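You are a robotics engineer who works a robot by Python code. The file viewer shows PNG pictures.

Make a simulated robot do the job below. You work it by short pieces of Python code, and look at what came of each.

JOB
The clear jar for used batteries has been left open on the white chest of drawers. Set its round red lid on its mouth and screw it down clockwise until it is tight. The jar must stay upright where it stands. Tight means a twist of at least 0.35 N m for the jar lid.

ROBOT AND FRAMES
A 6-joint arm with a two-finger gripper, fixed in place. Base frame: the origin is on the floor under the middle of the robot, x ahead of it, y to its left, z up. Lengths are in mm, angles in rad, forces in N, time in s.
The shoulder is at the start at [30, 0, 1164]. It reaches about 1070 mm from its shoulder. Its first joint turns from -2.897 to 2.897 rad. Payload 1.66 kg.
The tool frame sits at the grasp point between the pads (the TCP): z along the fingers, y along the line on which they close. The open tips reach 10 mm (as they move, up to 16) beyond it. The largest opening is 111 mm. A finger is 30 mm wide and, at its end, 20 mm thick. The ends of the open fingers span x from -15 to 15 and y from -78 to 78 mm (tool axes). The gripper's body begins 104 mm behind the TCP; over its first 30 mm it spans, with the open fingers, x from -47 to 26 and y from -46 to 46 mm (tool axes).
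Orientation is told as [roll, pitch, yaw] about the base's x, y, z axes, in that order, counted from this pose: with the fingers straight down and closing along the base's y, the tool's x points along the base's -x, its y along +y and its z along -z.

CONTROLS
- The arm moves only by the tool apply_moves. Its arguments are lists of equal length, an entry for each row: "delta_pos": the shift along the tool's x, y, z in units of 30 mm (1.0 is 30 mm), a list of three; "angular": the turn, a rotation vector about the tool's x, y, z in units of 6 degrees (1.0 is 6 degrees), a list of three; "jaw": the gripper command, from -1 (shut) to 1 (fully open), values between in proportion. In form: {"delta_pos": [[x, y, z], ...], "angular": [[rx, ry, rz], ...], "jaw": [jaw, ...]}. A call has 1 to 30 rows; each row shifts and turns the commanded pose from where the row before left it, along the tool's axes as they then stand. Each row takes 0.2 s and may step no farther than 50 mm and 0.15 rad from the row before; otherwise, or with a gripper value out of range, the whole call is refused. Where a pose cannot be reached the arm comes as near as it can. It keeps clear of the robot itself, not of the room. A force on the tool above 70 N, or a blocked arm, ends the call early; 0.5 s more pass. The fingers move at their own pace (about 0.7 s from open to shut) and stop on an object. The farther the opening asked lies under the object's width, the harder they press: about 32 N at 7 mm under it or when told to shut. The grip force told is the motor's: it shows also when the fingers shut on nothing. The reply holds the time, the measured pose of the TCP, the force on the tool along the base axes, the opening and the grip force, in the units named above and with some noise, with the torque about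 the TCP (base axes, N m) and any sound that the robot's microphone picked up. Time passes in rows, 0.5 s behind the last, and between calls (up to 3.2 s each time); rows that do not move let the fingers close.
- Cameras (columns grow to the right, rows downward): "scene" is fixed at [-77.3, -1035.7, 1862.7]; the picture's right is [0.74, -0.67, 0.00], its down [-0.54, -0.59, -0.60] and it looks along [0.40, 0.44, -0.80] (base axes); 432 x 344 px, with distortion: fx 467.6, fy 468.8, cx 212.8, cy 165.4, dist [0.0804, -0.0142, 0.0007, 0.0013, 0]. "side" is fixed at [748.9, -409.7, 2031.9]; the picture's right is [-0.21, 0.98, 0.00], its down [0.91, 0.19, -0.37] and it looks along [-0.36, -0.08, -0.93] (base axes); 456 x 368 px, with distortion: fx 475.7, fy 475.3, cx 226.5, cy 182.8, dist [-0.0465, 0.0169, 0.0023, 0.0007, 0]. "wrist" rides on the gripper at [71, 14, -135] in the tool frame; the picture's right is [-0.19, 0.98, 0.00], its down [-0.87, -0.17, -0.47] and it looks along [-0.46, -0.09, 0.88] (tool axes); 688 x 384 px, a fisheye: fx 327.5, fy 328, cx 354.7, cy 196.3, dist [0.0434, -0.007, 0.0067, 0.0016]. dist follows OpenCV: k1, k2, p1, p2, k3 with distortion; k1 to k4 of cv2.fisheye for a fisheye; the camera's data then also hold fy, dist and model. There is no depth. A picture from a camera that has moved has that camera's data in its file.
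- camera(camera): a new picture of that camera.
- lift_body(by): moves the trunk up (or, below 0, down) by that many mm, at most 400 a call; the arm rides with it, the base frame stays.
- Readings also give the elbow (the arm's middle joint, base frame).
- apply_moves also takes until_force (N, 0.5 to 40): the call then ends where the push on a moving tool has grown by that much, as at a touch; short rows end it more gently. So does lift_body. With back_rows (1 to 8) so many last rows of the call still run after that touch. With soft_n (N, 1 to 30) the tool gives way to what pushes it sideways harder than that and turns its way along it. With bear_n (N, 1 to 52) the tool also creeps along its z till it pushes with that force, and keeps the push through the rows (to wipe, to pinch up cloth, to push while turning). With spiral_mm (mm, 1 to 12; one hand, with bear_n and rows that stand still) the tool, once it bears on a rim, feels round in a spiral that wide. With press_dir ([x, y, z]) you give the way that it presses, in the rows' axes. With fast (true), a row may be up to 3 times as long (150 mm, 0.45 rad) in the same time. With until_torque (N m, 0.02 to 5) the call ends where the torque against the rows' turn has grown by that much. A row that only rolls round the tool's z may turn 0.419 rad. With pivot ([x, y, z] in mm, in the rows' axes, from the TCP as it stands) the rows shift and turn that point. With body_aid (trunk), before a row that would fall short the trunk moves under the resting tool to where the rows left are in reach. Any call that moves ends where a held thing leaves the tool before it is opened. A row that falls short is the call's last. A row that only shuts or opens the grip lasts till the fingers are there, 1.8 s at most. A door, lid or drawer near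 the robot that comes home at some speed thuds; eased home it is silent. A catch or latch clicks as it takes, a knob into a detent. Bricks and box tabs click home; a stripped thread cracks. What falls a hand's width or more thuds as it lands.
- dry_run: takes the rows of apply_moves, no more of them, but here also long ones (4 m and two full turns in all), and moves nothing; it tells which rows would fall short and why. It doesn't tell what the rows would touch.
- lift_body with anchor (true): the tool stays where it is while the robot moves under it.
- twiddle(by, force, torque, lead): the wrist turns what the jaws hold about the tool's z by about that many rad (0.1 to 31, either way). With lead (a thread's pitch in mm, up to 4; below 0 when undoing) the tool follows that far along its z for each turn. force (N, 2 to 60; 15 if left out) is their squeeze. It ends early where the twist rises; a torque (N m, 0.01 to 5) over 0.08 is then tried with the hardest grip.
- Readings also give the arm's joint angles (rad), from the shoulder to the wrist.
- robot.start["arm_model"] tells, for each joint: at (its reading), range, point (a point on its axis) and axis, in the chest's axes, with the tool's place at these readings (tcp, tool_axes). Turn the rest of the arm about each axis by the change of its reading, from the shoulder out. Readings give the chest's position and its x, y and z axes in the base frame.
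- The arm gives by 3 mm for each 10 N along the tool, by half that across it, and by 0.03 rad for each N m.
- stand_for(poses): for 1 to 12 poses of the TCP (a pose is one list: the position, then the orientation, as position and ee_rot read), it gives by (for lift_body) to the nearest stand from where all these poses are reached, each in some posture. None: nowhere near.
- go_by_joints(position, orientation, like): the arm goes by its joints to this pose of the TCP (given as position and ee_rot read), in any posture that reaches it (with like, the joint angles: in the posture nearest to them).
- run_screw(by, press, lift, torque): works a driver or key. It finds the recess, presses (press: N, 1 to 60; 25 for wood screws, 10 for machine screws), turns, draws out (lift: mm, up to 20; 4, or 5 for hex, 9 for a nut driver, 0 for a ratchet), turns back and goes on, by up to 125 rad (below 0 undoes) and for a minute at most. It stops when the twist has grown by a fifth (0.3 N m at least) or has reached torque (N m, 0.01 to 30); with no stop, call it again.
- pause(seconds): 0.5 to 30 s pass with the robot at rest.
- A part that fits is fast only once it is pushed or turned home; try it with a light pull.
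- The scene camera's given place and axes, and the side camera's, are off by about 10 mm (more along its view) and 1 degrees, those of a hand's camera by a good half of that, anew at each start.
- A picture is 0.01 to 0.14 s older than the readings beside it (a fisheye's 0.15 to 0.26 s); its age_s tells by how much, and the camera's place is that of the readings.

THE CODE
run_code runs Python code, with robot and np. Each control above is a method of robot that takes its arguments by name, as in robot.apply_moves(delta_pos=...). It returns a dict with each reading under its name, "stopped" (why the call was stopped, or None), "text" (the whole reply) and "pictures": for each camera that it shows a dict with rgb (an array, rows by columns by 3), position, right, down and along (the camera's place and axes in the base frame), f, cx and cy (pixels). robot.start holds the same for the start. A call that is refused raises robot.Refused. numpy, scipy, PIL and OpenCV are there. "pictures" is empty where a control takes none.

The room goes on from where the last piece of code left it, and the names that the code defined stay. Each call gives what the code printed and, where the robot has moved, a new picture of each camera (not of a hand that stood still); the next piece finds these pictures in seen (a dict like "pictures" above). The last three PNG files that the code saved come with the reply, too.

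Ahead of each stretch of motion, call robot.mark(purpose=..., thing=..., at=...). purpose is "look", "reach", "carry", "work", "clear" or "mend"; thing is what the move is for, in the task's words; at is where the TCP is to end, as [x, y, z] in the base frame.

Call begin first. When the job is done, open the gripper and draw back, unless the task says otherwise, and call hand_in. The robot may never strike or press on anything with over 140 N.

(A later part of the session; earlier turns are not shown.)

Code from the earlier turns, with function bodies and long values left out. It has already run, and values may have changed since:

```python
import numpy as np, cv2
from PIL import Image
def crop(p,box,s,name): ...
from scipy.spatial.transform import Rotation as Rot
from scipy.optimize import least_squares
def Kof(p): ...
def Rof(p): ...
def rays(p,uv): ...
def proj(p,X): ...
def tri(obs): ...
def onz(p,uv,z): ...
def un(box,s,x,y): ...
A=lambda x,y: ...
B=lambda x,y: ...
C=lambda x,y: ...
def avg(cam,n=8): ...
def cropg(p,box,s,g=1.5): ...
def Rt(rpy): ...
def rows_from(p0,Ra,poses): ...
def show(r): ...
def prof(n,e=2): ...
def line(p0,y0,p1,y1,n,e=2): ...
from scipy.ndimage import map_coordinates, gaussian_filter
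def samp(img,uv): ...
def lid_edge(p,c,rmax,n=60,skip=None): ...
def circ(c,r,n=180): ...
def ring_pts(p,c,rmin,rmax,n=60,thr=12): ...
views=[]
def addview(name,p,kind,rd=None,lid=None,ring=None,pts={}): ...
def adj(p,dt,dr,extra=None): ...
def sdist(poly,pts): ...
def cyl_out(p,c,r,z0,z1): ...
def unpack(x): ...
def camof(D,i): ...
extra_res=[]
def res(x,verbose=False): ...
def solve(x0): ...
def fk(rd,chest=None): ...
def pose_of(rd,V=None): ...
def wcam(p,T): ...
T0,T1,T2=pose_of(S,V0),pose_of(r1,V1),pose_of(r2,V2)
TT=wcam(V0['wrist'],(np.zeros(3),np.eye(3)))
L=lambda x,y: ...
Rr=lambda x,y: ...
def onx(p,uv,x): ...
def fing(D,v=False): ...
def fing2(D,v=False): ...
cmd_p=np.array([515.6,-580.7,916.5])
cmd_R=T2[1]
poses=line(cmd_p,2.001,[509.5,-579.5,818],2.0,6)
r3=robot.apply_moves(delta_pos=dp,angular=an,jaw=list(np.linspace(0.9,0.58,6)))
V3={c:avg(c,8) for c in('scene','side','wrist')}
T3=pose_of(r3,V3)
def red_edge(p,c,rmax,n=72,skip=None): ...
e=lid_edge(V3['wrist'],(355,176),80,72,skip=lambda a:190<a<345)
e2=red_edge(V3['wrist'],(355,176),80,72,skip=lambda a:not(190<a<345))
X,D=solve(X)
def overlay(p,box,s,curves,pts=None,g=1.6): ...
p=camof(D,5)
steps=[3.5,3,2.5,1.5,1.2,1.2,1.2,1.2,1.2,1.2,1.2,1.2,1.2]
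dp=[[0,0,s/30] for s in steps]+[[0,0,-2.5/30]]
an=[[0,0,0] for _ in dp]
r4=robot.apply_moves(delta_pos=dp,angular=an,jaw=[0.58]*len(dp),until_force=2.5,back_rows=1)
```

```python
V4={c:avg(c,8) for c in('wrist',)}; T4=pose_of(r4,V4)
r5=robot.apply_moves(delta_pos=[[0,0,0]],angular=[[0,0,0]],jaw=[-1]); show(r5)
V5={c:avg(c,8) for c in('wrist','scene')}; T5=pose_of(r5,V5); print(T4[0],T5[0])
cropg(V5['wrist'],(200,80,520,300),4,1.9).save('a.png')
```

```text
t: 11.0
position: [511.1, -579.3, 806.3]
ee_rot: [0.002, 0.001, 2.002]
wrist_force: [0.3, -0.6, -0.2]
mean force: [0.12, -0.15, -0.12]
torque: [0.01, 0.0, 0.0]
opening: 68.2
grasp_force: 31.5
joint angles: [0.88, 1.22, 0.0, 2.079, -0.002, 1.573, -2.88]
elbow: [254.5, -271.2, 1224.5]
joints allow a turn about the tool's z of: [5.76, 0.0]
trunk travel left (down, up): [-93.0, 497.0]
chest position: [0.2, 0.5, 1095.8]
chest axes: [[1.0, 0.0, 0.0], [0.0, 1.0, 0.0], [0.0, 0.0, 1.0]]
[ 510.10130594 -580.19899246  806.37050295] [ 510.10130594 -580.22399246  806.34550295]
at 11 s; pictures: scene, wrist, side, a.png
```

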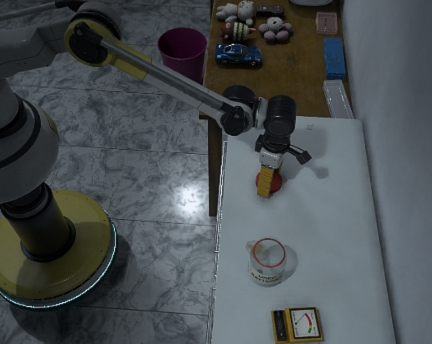

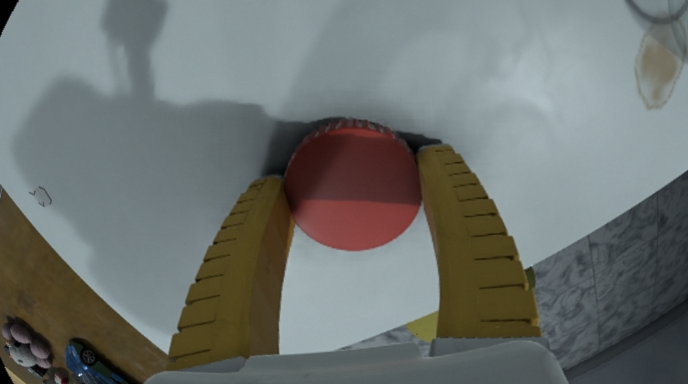

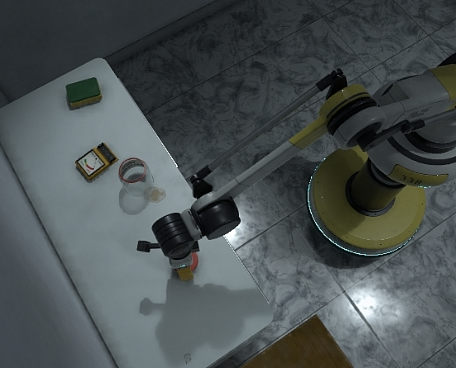

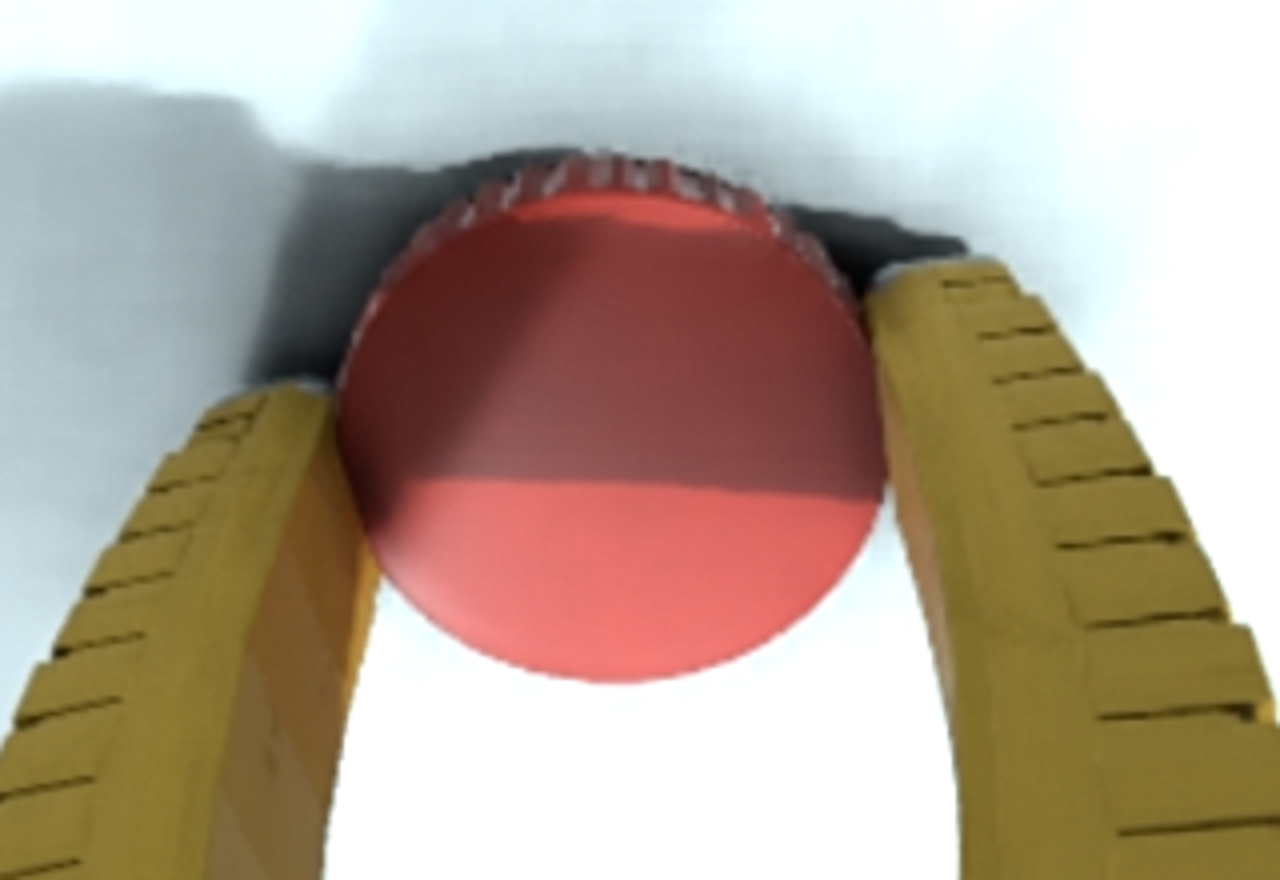

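```python
extra_res[:]=[fing,fing2,lambda D:(D['zt']-790.3)/1.2]
X,D=solve(X)
def enh(p,box,s,lo,hi):
    g=p['f32'].mean(2); im=Image.fromarray(np.clip((g-lo)/(hi-lo)*255,0,255).astype(np.uint8)).crop(box)
    return np.array(im.resize((im.width*s,im.height*s),Image.BICUBIC).convert('RGB'))
def draw(im,box,s,curves):
    for cv,col in curves:
        for a in ((cv-np.array(box[:2])+.5)*s-.5): cv2.circle(im,(int(round(a[0])),int(round(a[1]))),1,col,-1)
    return Image.fromarray(im)
c=D['ring']
for i,box,s,nm,lo,hi in((3,(520,0,688,70),7,'a.png',105,160),(0,(240,228,300,292),14,'b.png',95,140),(1,(108,148,168,208),14,'c.png',100,155)):
    p=camof(D,i)
    draw(enh(p,box,s,lo,hi),box,s,[(proj(p,circ([c[0],c[1],c[2]+14],32,40)),(0,255,0)),(proj(p,circ([c[0],c[1],D['zt']],41,40)),(255,0,0)),(proj(p,circ([c[0],c[1],c[2]-10],41,40)),(0,0,255))]).save(nm)
```

```text
scene0 {'lid': 0.22, 'ring': 0.09, 'spot': 0.58, 'chip': 0.17, 'chiptip': 0.12}
side0 {'lid': 0.3, 'ring': 0.2, 'spot': 0.23, 'stain': 0.43, 'chip': 0.26, 'chiptip': 0.49}
w0 {'lid': 0.16, 'ring': 0.09, 'spot': 0.31, 'stain': 0.34}
w1 {'lid': 0.23, 'ring': 0.13, 'spot': 0.34, 'stain': 0.37, 'chip': 0.07, 'chiptip': 0.13}
w2 {'lid': 0.23, 'ring': 0.09, 'spot': 0.31, 'chip': 0.14, 'chiptip': 0.08}
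w3 {'lid': 0.34}
scene [  1.84   8.67  17.51  -5.3  -20.23 -21.87] +- [4.23 5.37 5.19 4.37 3.35 4.28]
side [ -1.72  -4.81   7.23 -12.03  -2.1    2.09] +- [5.5  5.38 4.17 4.41 4.52 2.88]
wrist [  2.43  -0.97  -7.97  -4.77 -11.57   5.16] +- [0.43 0.93 1.5  2.54 1.51 2.06]
zt 790.04 +- 1.08
lid [ 509.1  -579.67] +- [0.43 0.72]
lr 35.73 +- 0.19
lh 12.02 +- 0.52
ring [ 324.14 -756.25  886.16] +- [0.92 1.27 1.22]
rr 33.76 +- 0.21
bias [0.08 0.17 0.1 ] +- [0.11 0.11 0.14]
reach 811.4442755505988
at 11 s; pictures: a.png, b.png, c.png
```

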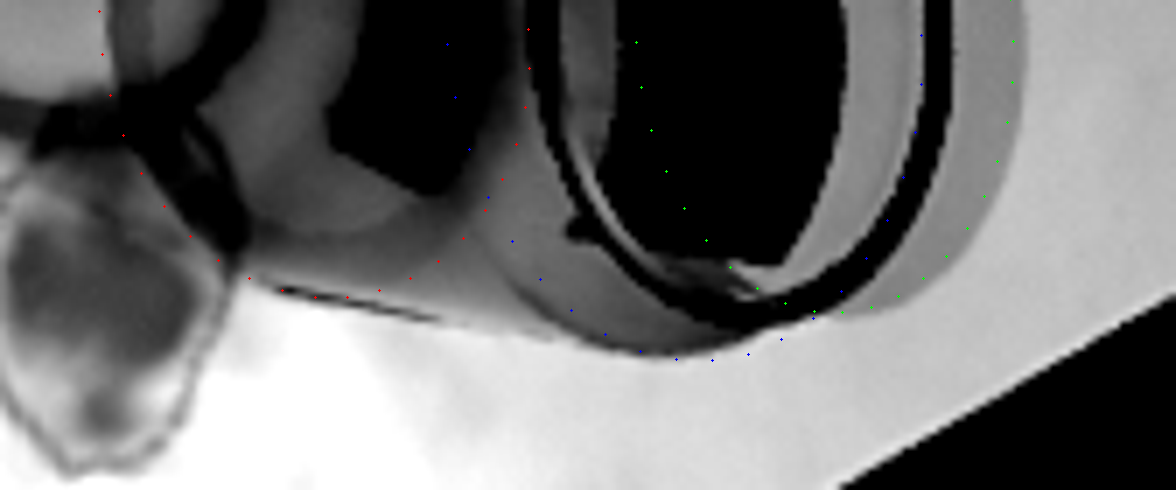

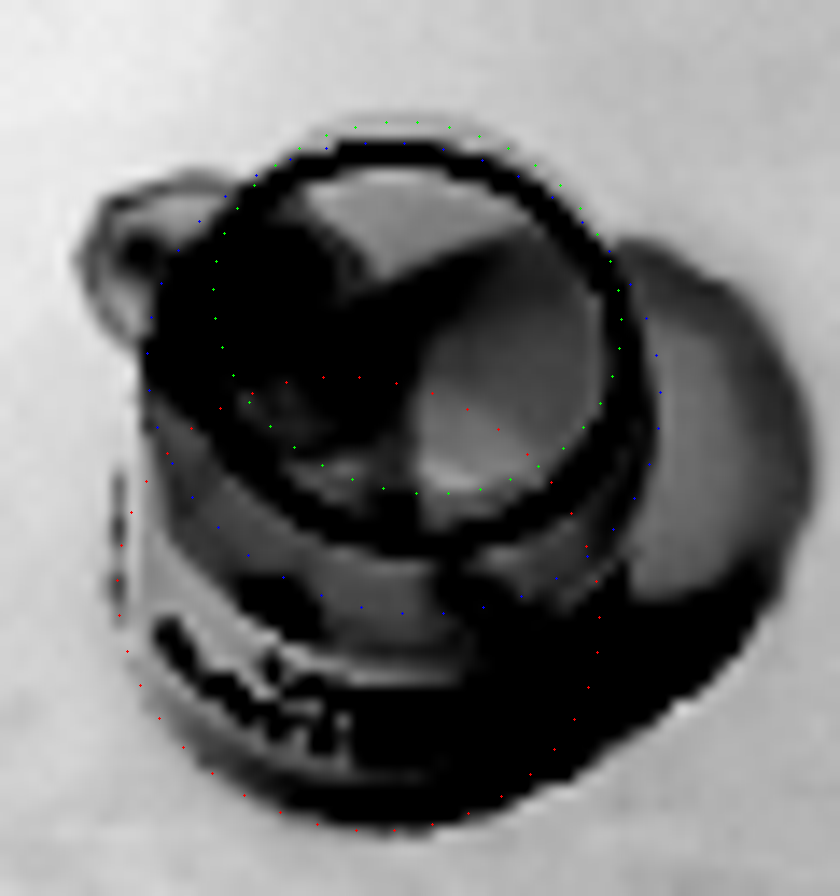

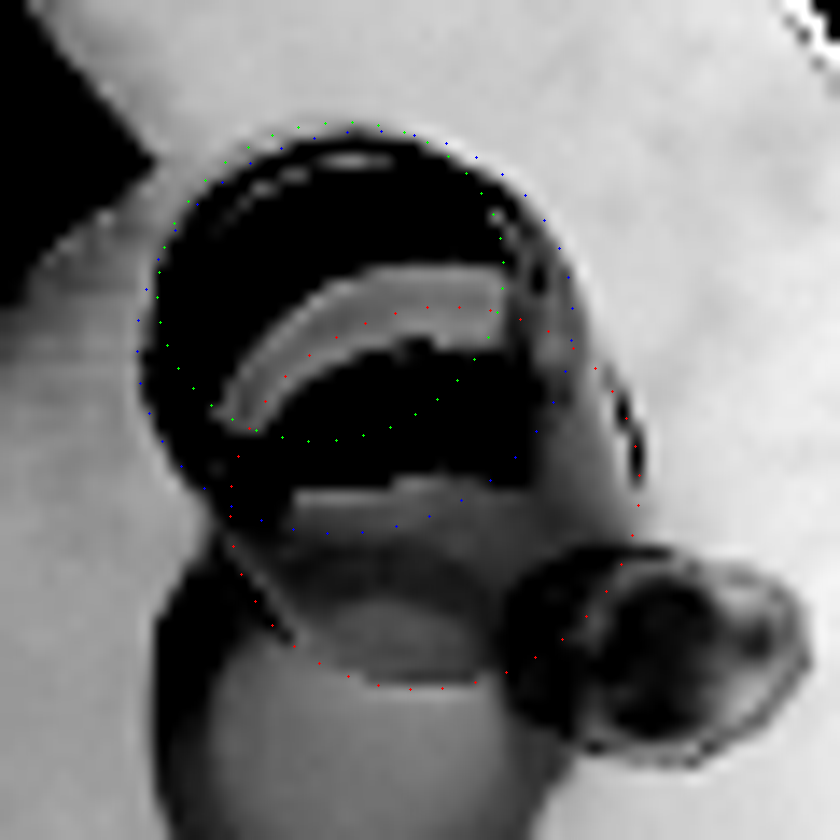

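```python
def bez(Ps,y0,y1,n,e=2):
    Ps=np.array(Ps,float);t=np.linspace(0,1,400)[:,None]
    c=(1-t)**3*Ps[0]+3*(1-t)**2*t*Ps[1]+3*(1-t)*t**2*Ps[2]+t**3*Ps[3]
    s=np.r_[0,np.cumsum(np.linalg.norm(np.diff(c,axis=0),axis=1))];s/=s[-1]
    return [(np.array([np.interp(u,s,c[:,k]) for k in range(3)]),Rt([0,0,y0+(y1-y0)*u])) for u in prof(n,e)]
poses=bez([T5[0],T5[0]+[0,0,150],[430,-656,962],[324.3,-756.2,936]],2.002,1.68,14,3)
for q,_ in poses: print(np.round(q),round(np.hypot(q[0]-324,q[1]+756)))
dp,an=rows_from(T5[0],T5[1],poses)
dr=robot.dry_run(delta_pos=dp,angular=an,jaw=[-1]*len(dp))['text'];print(dr)
if 'every row' in dr:
    robot.mark(purpose='carry',thing='round red lid',at=[324.3,-756.2,911])
    r6=robot.apply_moves(delta_pos=dp,angular=an,jaw=[-1]*len(dp)); show(r6)
    V6={c:avg(c,10) for c in('wrist','scene','side')}; T6=pose_of(r6,V6); print(T6)
    cropg(V6['wrist'],(240,60,480,280),5,1.7).save('a.png')
    cropg(V6['scene'],(225,200,315,300),10,1.6).save('b.png')
```

```text
[ 510. -580.  814.] 256
[ 509. -581.  830.] 255
[ 507. -583.  853.] 252
[ 500. -590.  883.] 242
[ 488. -602.  909.] 225
[ 470. -618.  929.] 201
[ 449. -638.  941.] 172
[ 426. -660.  946.] 141
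[ 404. -681.  948.] 109
[ 381. -703.  947.] 78
[ 358. -724.  943.] 47
[ 341. -740.  940.] 23
[ 330. -751.  937.] 8
[ 324. -756.  936.] 0
every row is in reach
t: 14.3
position: [323.0, -756.8, 935.4]
ee_rot: [-0.003, -0.004, 1.681]
wrist_force: [-0.4, 0.4, 0.4]
torque: [-0.03, -0.02, 0.01]
opening: 68.2
grasp_force: 31.8
joint angles: [1.203, 1.363, 0.0, 1.536, 0.003, 1.573, -2.883]
elbow: [162.8, -342.2, 1173.4]
joints allow a turn about the tool's z of: [5.76, 0.0]
trunk travel left (down, up): [-93.0, 497.0]
chest position: [0.2, 0.7, 1095.8]
chest axes: [[1.0, -0.0001, 0.0], [0.0001, 1.0, -0.0002], [0.0, 0.0002, 1.0]]
(array([ 322.85433244, -756.52512996,  935.32659116]), array([[ 0.10948634, -0.9939857 ,  0.00227459],
       [-0.99398232, -0.10947746,  0.00372024],
       [-0.00344885, -0.00266821, -0.99999049]]))
at 14 s; pictures: scene, wrist, side, a.png, b.png
```

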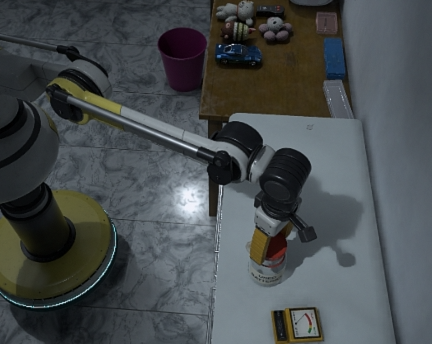

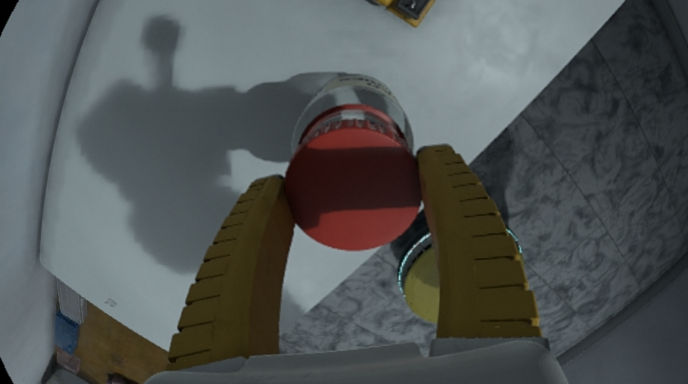

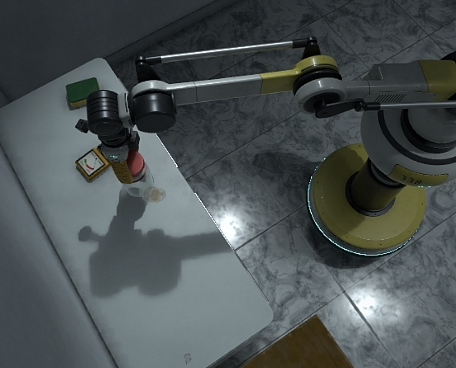

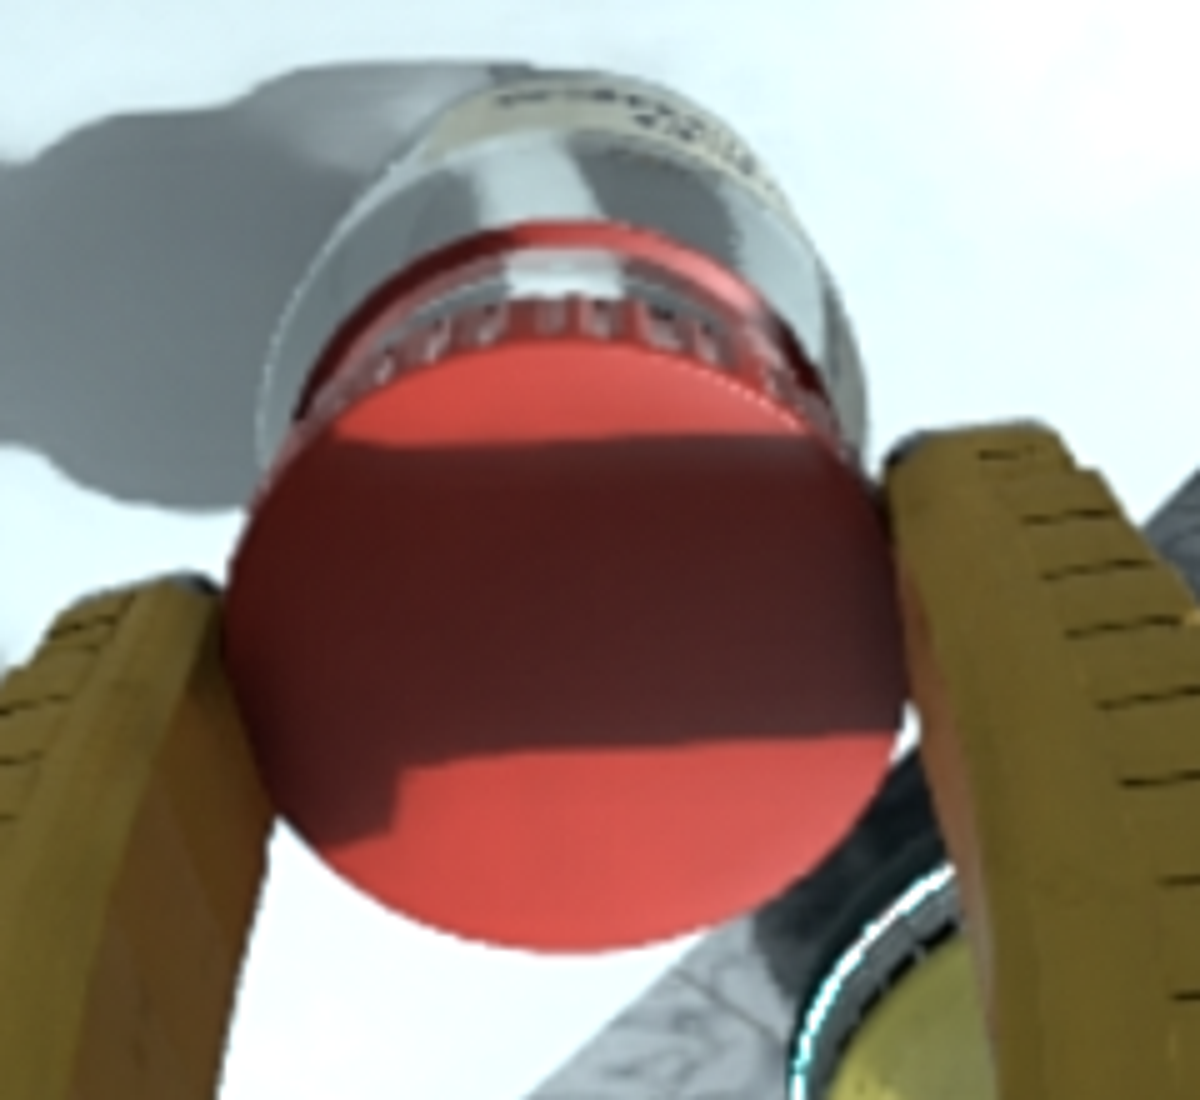

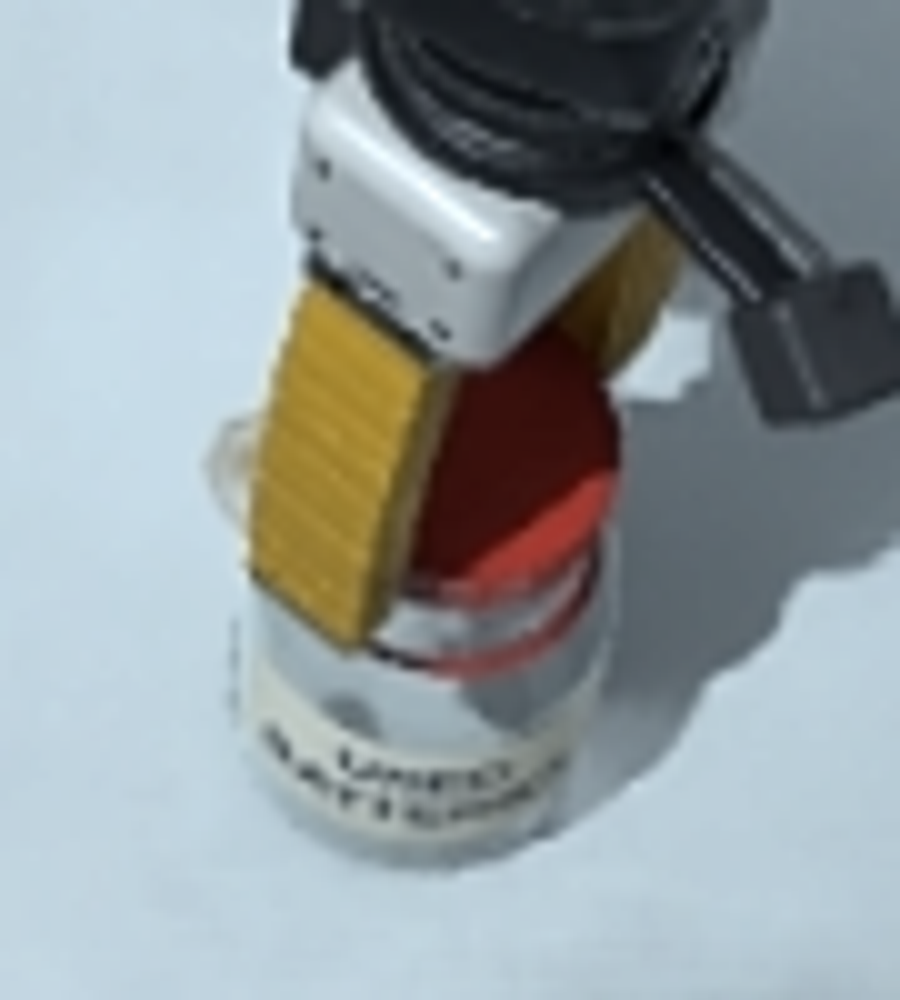

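```python
PT=adj(TT,D['wrist'][:3],D['wrist'][3:]/1000)   # wrist camera in tool frame
def polar_edge(img,p,c,z,r0,r1,angs,mode):
    out=[]
    for a in np.radians(angs):
        r=np.arange(r0,r1,0.05); uv=proj(p,np.c_[c[0]+r*np.cos(a),c[1]+r*np.sin(a),np.full(len(r),z)])
        g=np.array([gaussian_filter(samp(img[...,k],uv),6,order=1) for k in range(3)])
        m=(g[1]+g[2]) if mode=='gb' else (np.abs(g).sum(0) if mode=='abs' else g[1]-g[0])
        out.append(uv[m.argmax()])
    return np.array(out)
def fitc(p,uv,z,r=None):
    Q=onz(p,uv,z)[:,:2]
    if r is None: s=least_squares(lambda x:np.linalg.norm(Q-x[:2],axis=1)-x[2],[*Q.mean(0)*0,35],loss='soft_l1',f_scale=.2)
    else: s=least_squares(lambda x:np.linalg.norm(Q-x[:2],axis=1)-r,[0,0],loss='soft_l1',f_scale=.2)
    return np.round(s.x,2),round(float(np.std(s.fun)),2)
f=V6['wrist']['f32']
rt=T6[1].T@(D['ring']-T6[0]); print('ring predicted in tool',rt)
er=polar_edge(f,PT,rt[:2],rt[2],33,39,np.arange(-45,70,4),'gb')
print('ring',fitc(PT,er,rt[2]),fitc(PT,er,rt[2],35.7),fitc(PT,er,rt[2],35.2))
el=polar_edge(f,PT,[0,0],4.2,32,39,np.arange(125,240,5),'rg')
print('lid top',fitc(PT,el,4.2),fitc(PT,el,4.2,35.73))
el5=polar_edge(V5['wrist']['f32'],PT,[0,0],4.2,32,39,np.arange(125,240,5),'rg')
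print('lid top at grasp',fitc(PT,el5,4.2),fitc(PT,el5,4.2,35.73))
es=polar_edge(f,PT,rt[:2],rt[2]+11,37,43,np.r_[np.arange(-65,-30,4),np.arange(58,85,4)],'abs')
print('shoulder',fitc(PT,es,rt[2]+11))
overlay(V6['wrist'],(270,60,440,260),6,[(proj(PT,circ([0,0,16.2],35.7)),(0,255,0)),(proj(PT,circ([0,0,4.2],35.7)),(0,0,255)),(proj(PT,circ([0,0,rt[2]],35.7)),(0,255,255))],np.r_[er,el,es]).save('a.png')
```

```text
ring predicted in tool [ 4.20482255e-02 -1.17987106e+00  4.91670362e+01]
ring (array([ 0.63, -0.65, 35.2 ]), 0.86) (array([ 0.05, -0.73]), 0.86) (array([ 0.64, -0.65]), 0.86)
lid top (array([-0.34,  0.12, 35.64]), 0.1) (array([-0.24,  0.12]), 0.1)
lid top at grasp (array([-0.72, -0.25, 35.3 ]), 0.08) (array([-0.22, -0.25]), 0.1)
shoulder (array([ 2.18, -0.8 , 40.73]), 0.38)
at 14 s; pictures: a.png
```

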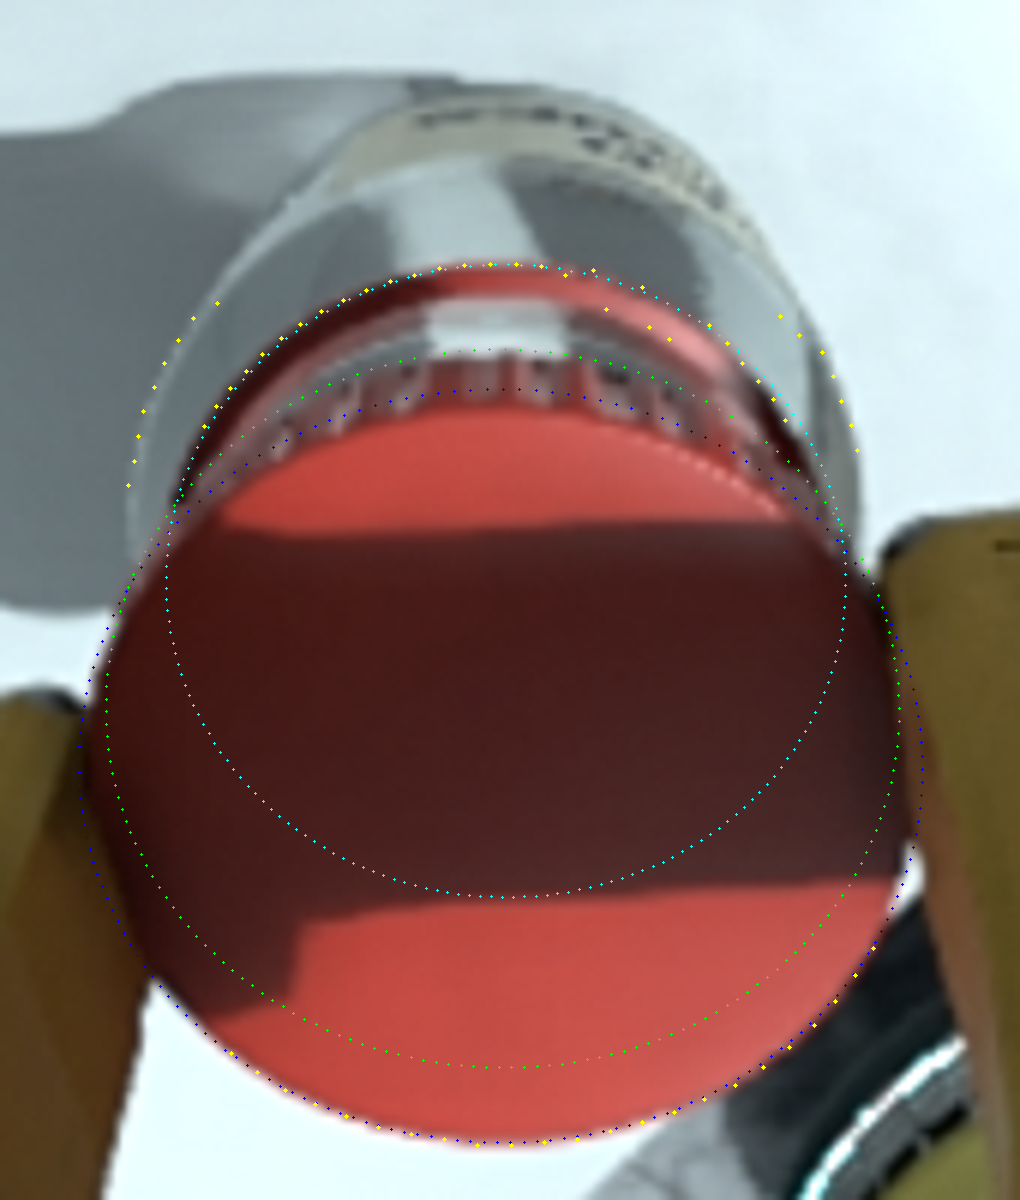

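```python
steps=[4,4,3,2.5,2,1.5]+[1.3]*11
dp=[[0,0,s/30] for s in steps]
for i in(0,1): dp[i][0]=0.2/30; dp[i][1]=-0.38/30
an=[[0,0,0] for _ in dp]
robot.mark(purpose='carry',thing='round red lid',at=[323.8,-756.6,911])
r7=robot.apply_moves(delta_pos=dp,angular=an,jaw=[-1]*len(dp),until_force=4); show(r7)
V7={c:avg(c,10) for c in('wrist','scene','side')}; T7=pose_of(r7,V7); print(T7)
zr=T7[0][2]-D['ring'][2]
overlay(V7['wrist'],(270,60,440,260),6,[(proj(PT,circ([0,0,16.2],35.7)),(0,255,0)),(proj(PT,circ([0,0,4.2],35.7)),(0,0,255)),(proj(PT,circ([0,0,zr],35.7)),(0,255,255))]).save('a.png')
cropg(V7['scene'],(225,200,315,300),10,1.6).save('b.png')
```

```text
t: 17.7
position: [325.8, -755.5, 909.9]
ee_rot: [-0.002, -0.002, 1.682]
wrist_force: [-0.2, 0.4, 0.4]
torque: [0.01, 0.0, -0.04]
opening: 68.2
grasp_force: 32.1
joint angles: [1.199, 1.368, 0.0, 1.6, 0.002, 1.573, -2.882]
elbow: [162.8, -339.4, 1170.0]
joints allow a turn about the tool's z of: [5.76, 0.0]
trunk travel left (down, up): [-93.0, 497.0]
chest position: [0.2, 0.5, 1095.8]
chest axes: [[1.0, 0.0, 0.0], [0.0, 1.0, 0.0], [0.0, 0.0, 1.0]]
stopped in row 15: the force on the tool changed by as much as was asked; the commanded pose now lies on the row's line, as far along as the tool got
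(array([ 325.3906807 , -755.75253484,  910.65186128]), array([[ 0.11147326, -0.99376643,  0.00141431],
       [-0.99376472, -0.11146952,  0.00249473],
       [-0.00232152, -0.00168358, -0.99999589]]))
at 18 s; pictures: scene, wrist, side, a.png, b.png
```

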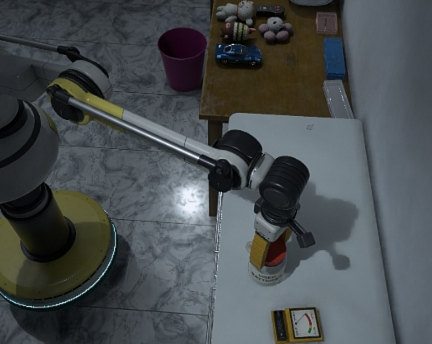

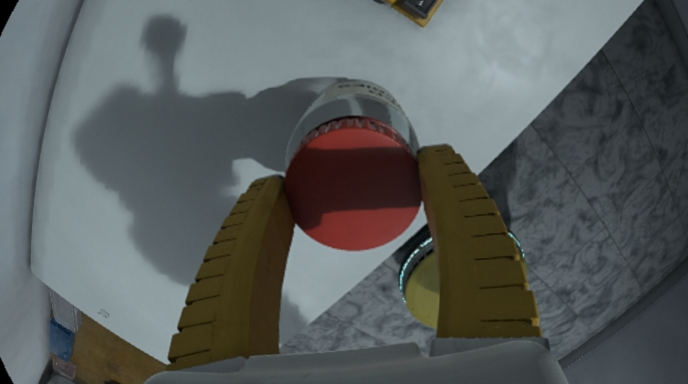

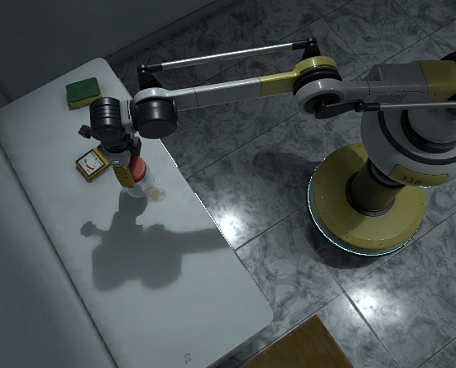

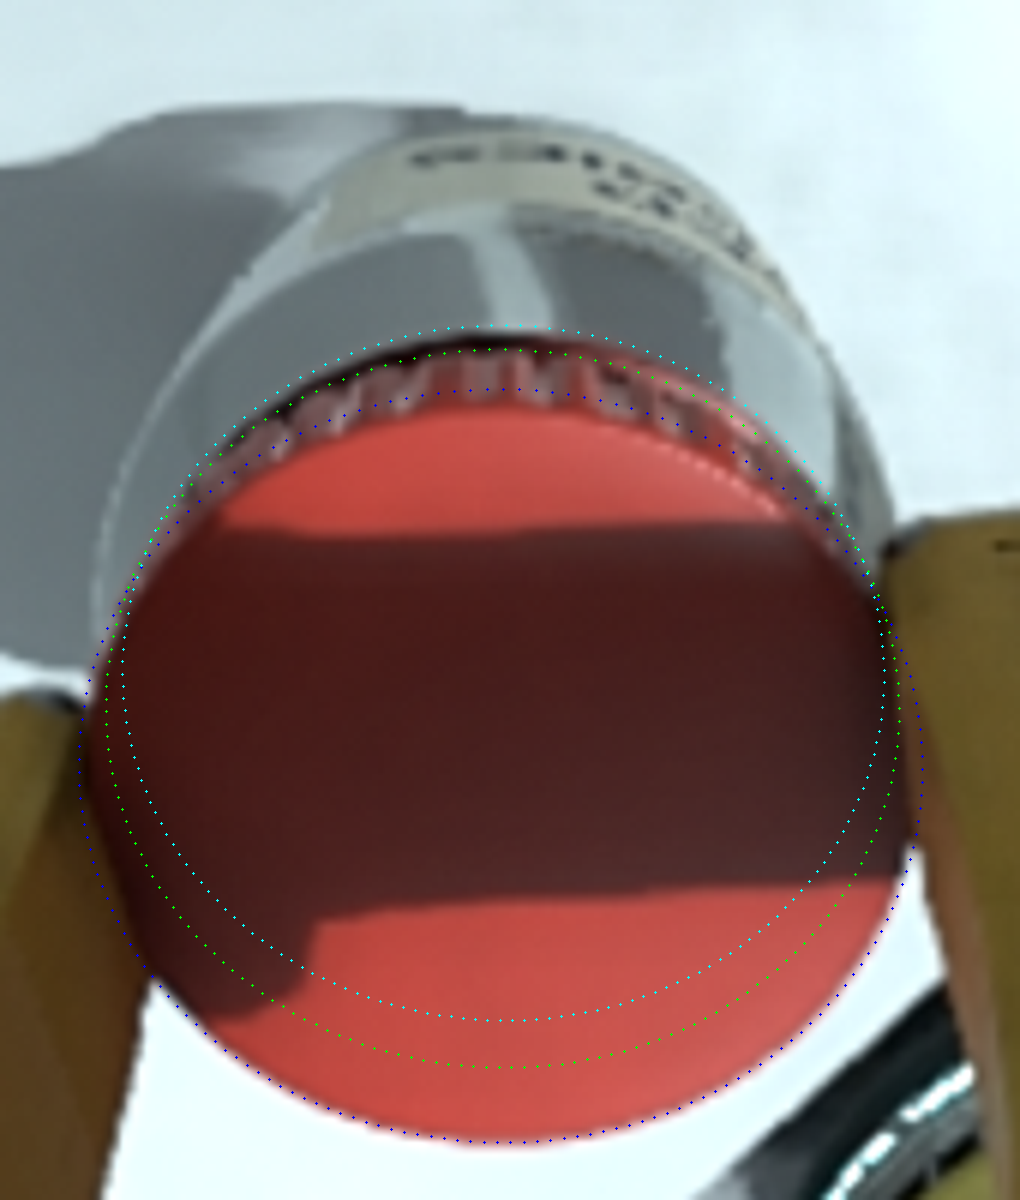

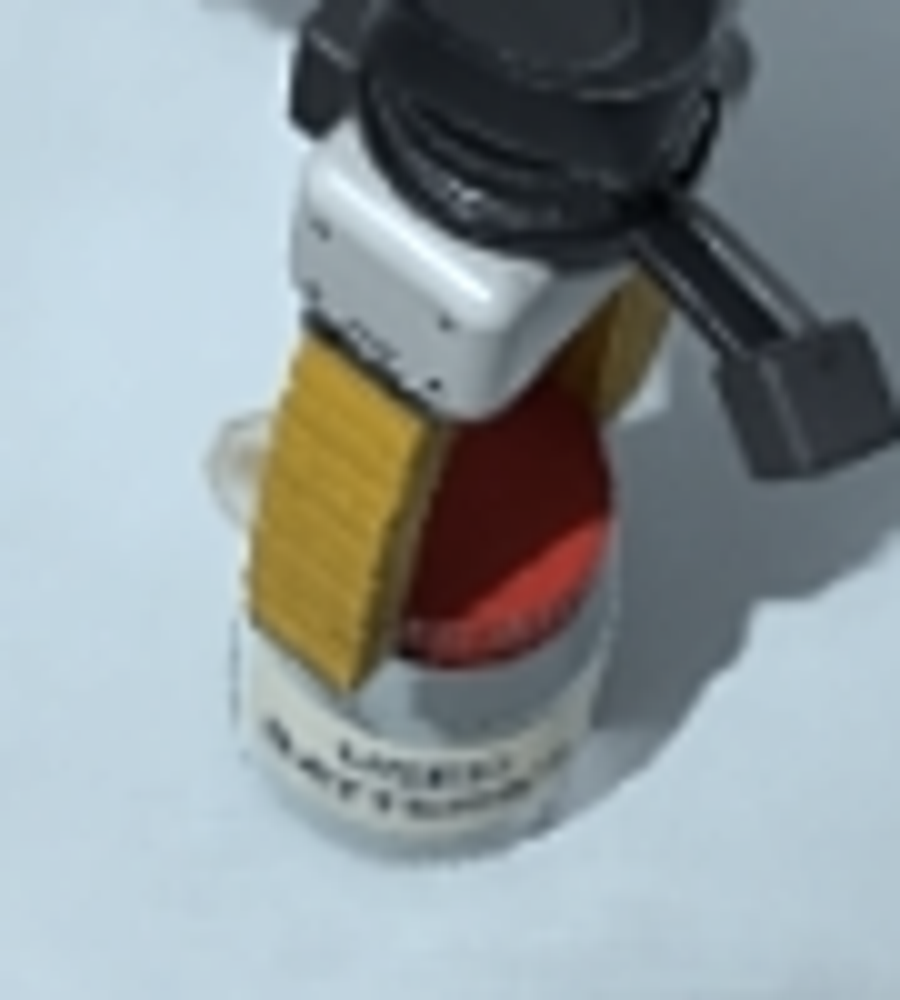

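```python
robot.mark(purpose='work',thing='round red lid',at=[325.4,-755.8,906])
def turn(rots,**kw):
    n=len(rots)
    r=robot.apply_moves(delta_pos=[[0,0,0]]*n,angular=[[0,0,a/np.radians(6)] for a in rots],jaw=[-1]*n,**kw); show(r); return r
def look(r):
    V={c:avg(c,8) for c in('wrist','scene','side')}; T=pose_of(r,V); print(np.round(T[0],1))
    zr=T[0][2]-D['ring'][2]
    overlay(V['wrist'],(270,60,440,260),5,[(proj(PT,circ([0,0,16.2],35.7)),(0,255,0)),(proj(PT,circ([0,0,4.2],35.7)),(0,0,255)),(proj(PT,circ([0,0,zr],35.7)),(0,255,255))]).save('a.png')
    a=Image.new('RGB',(1440,800)); a.paste(cropg(V['scene'],(225,200,315,300),8,1.6),(0,0)); a.paste(cropg(V['side'],(90,120,180,220),8,1.6),(720,0)); a.save('b.png')
    return V,T
r8=turn([0,0,0,0.12,0.16,0.14],bear_n=20,until_torque=0.3)
V8,T8=look(r8)
```

```text
t: 19.4
position: [324.0, -754.5, 910.0]
ee_rot: [-0.001, 0.004, 1.262]
wrist_force: [-0.4, -2.0, 18.8]
torque: [0.05, 0.04, 0.05]
opening: 70.0
grasp_force: 31.2
joint angles: [1.199, 1.361, 0.0, 1.614, 0.0, 1.569, -2.459]
elbow: [163.4, -339.5, 1172.6]
joints allow a turn about the tool's z of: [5.411, -0.524]
trunk travel left (down, up): [-93.0, 497.0]
chest position: [-0.6, 1.2, 1095.1]
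chest axes: [[1.0, 0.0, 0.0006], [0.0, 1.0, -0.0013], [-0.0006, 0.0013, 1.0]]
[ 324.6 -755.8  909.2]
at 19 s; pictures: scene, wrist, side, a.png, b.png
```

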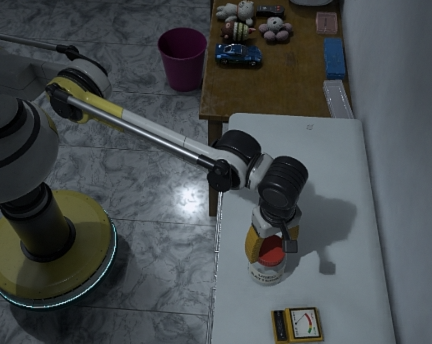

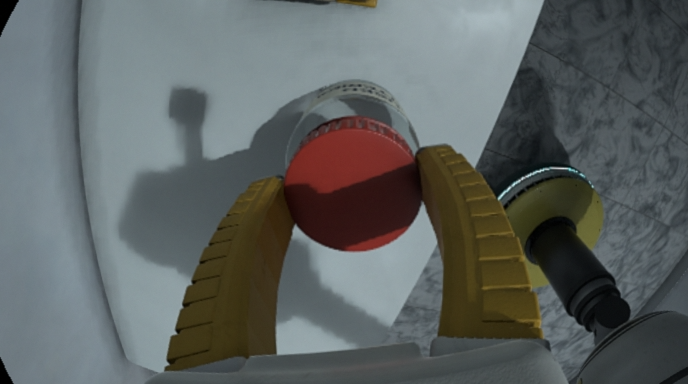

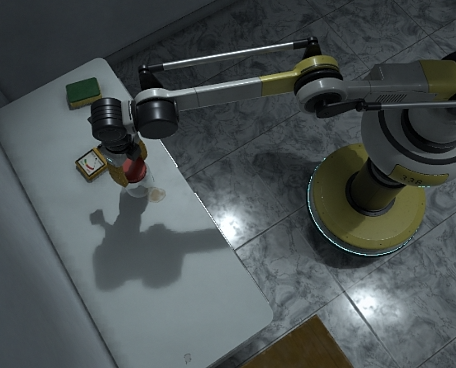

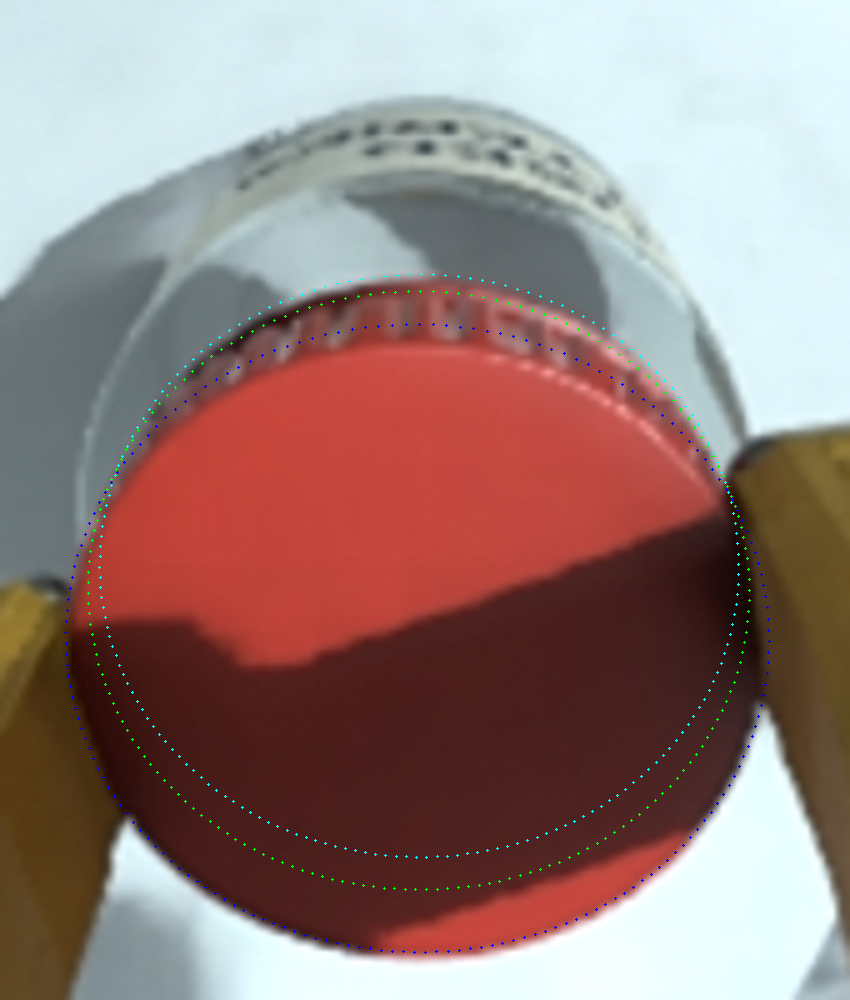

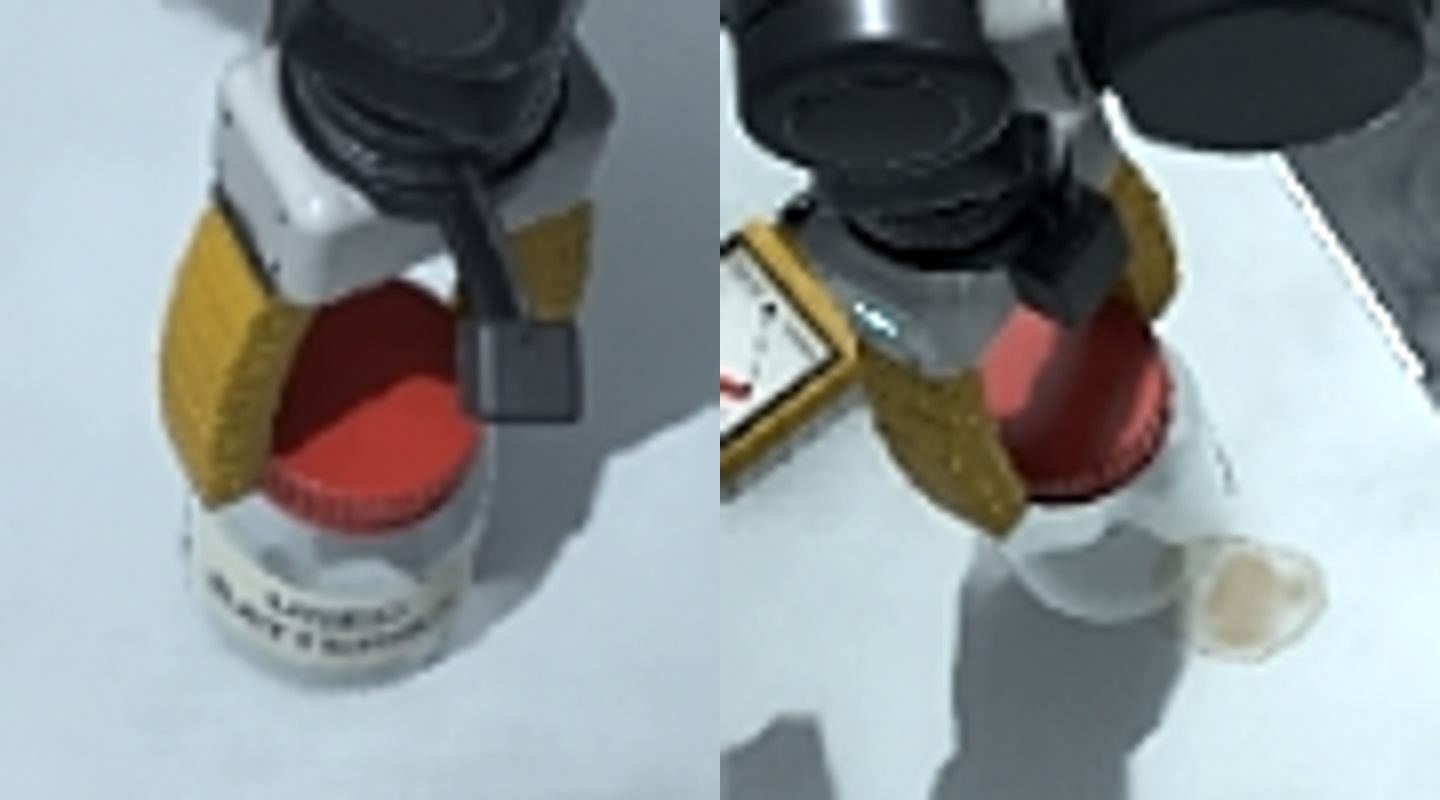

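```python
r9=turn([0.12]+[0.22]*15+[0.12],bear_n=20,until_torque=0.16)
V9,T9=look(r9)
```

```text
t: 23.2
position: [325.6, -754.7, 906.3]
ee_rot: [0.006, 0.0, -2.275]
wrist_force: [1.0, -0.6, 19.7]
torque: [0.04, 0.02, 0.04]
opening: 70.6
grasp_force: 30.5
joint angles: [1.199, 1.353, 0.0, 1.632, 0.002, 1.567, 1.077]
elbow: [161.5, -344.5, 1176.7]
joints allow a turn about the tool's z of: [1.92, -4.014]
trunk travel left (down, up): [-93.0, 497.0]
chest position: [-0.5, 1.4, 1095.1]
chest axes: [[1.0, 0.0, 0.0005], [0.0, 1.0, -0.0015], [-0.0005, 0.0015, 1.0]]
[ 325.4 -754.7  905.5]
at 23 s; pictures: scene, wrist, side, a.png, b.png
```

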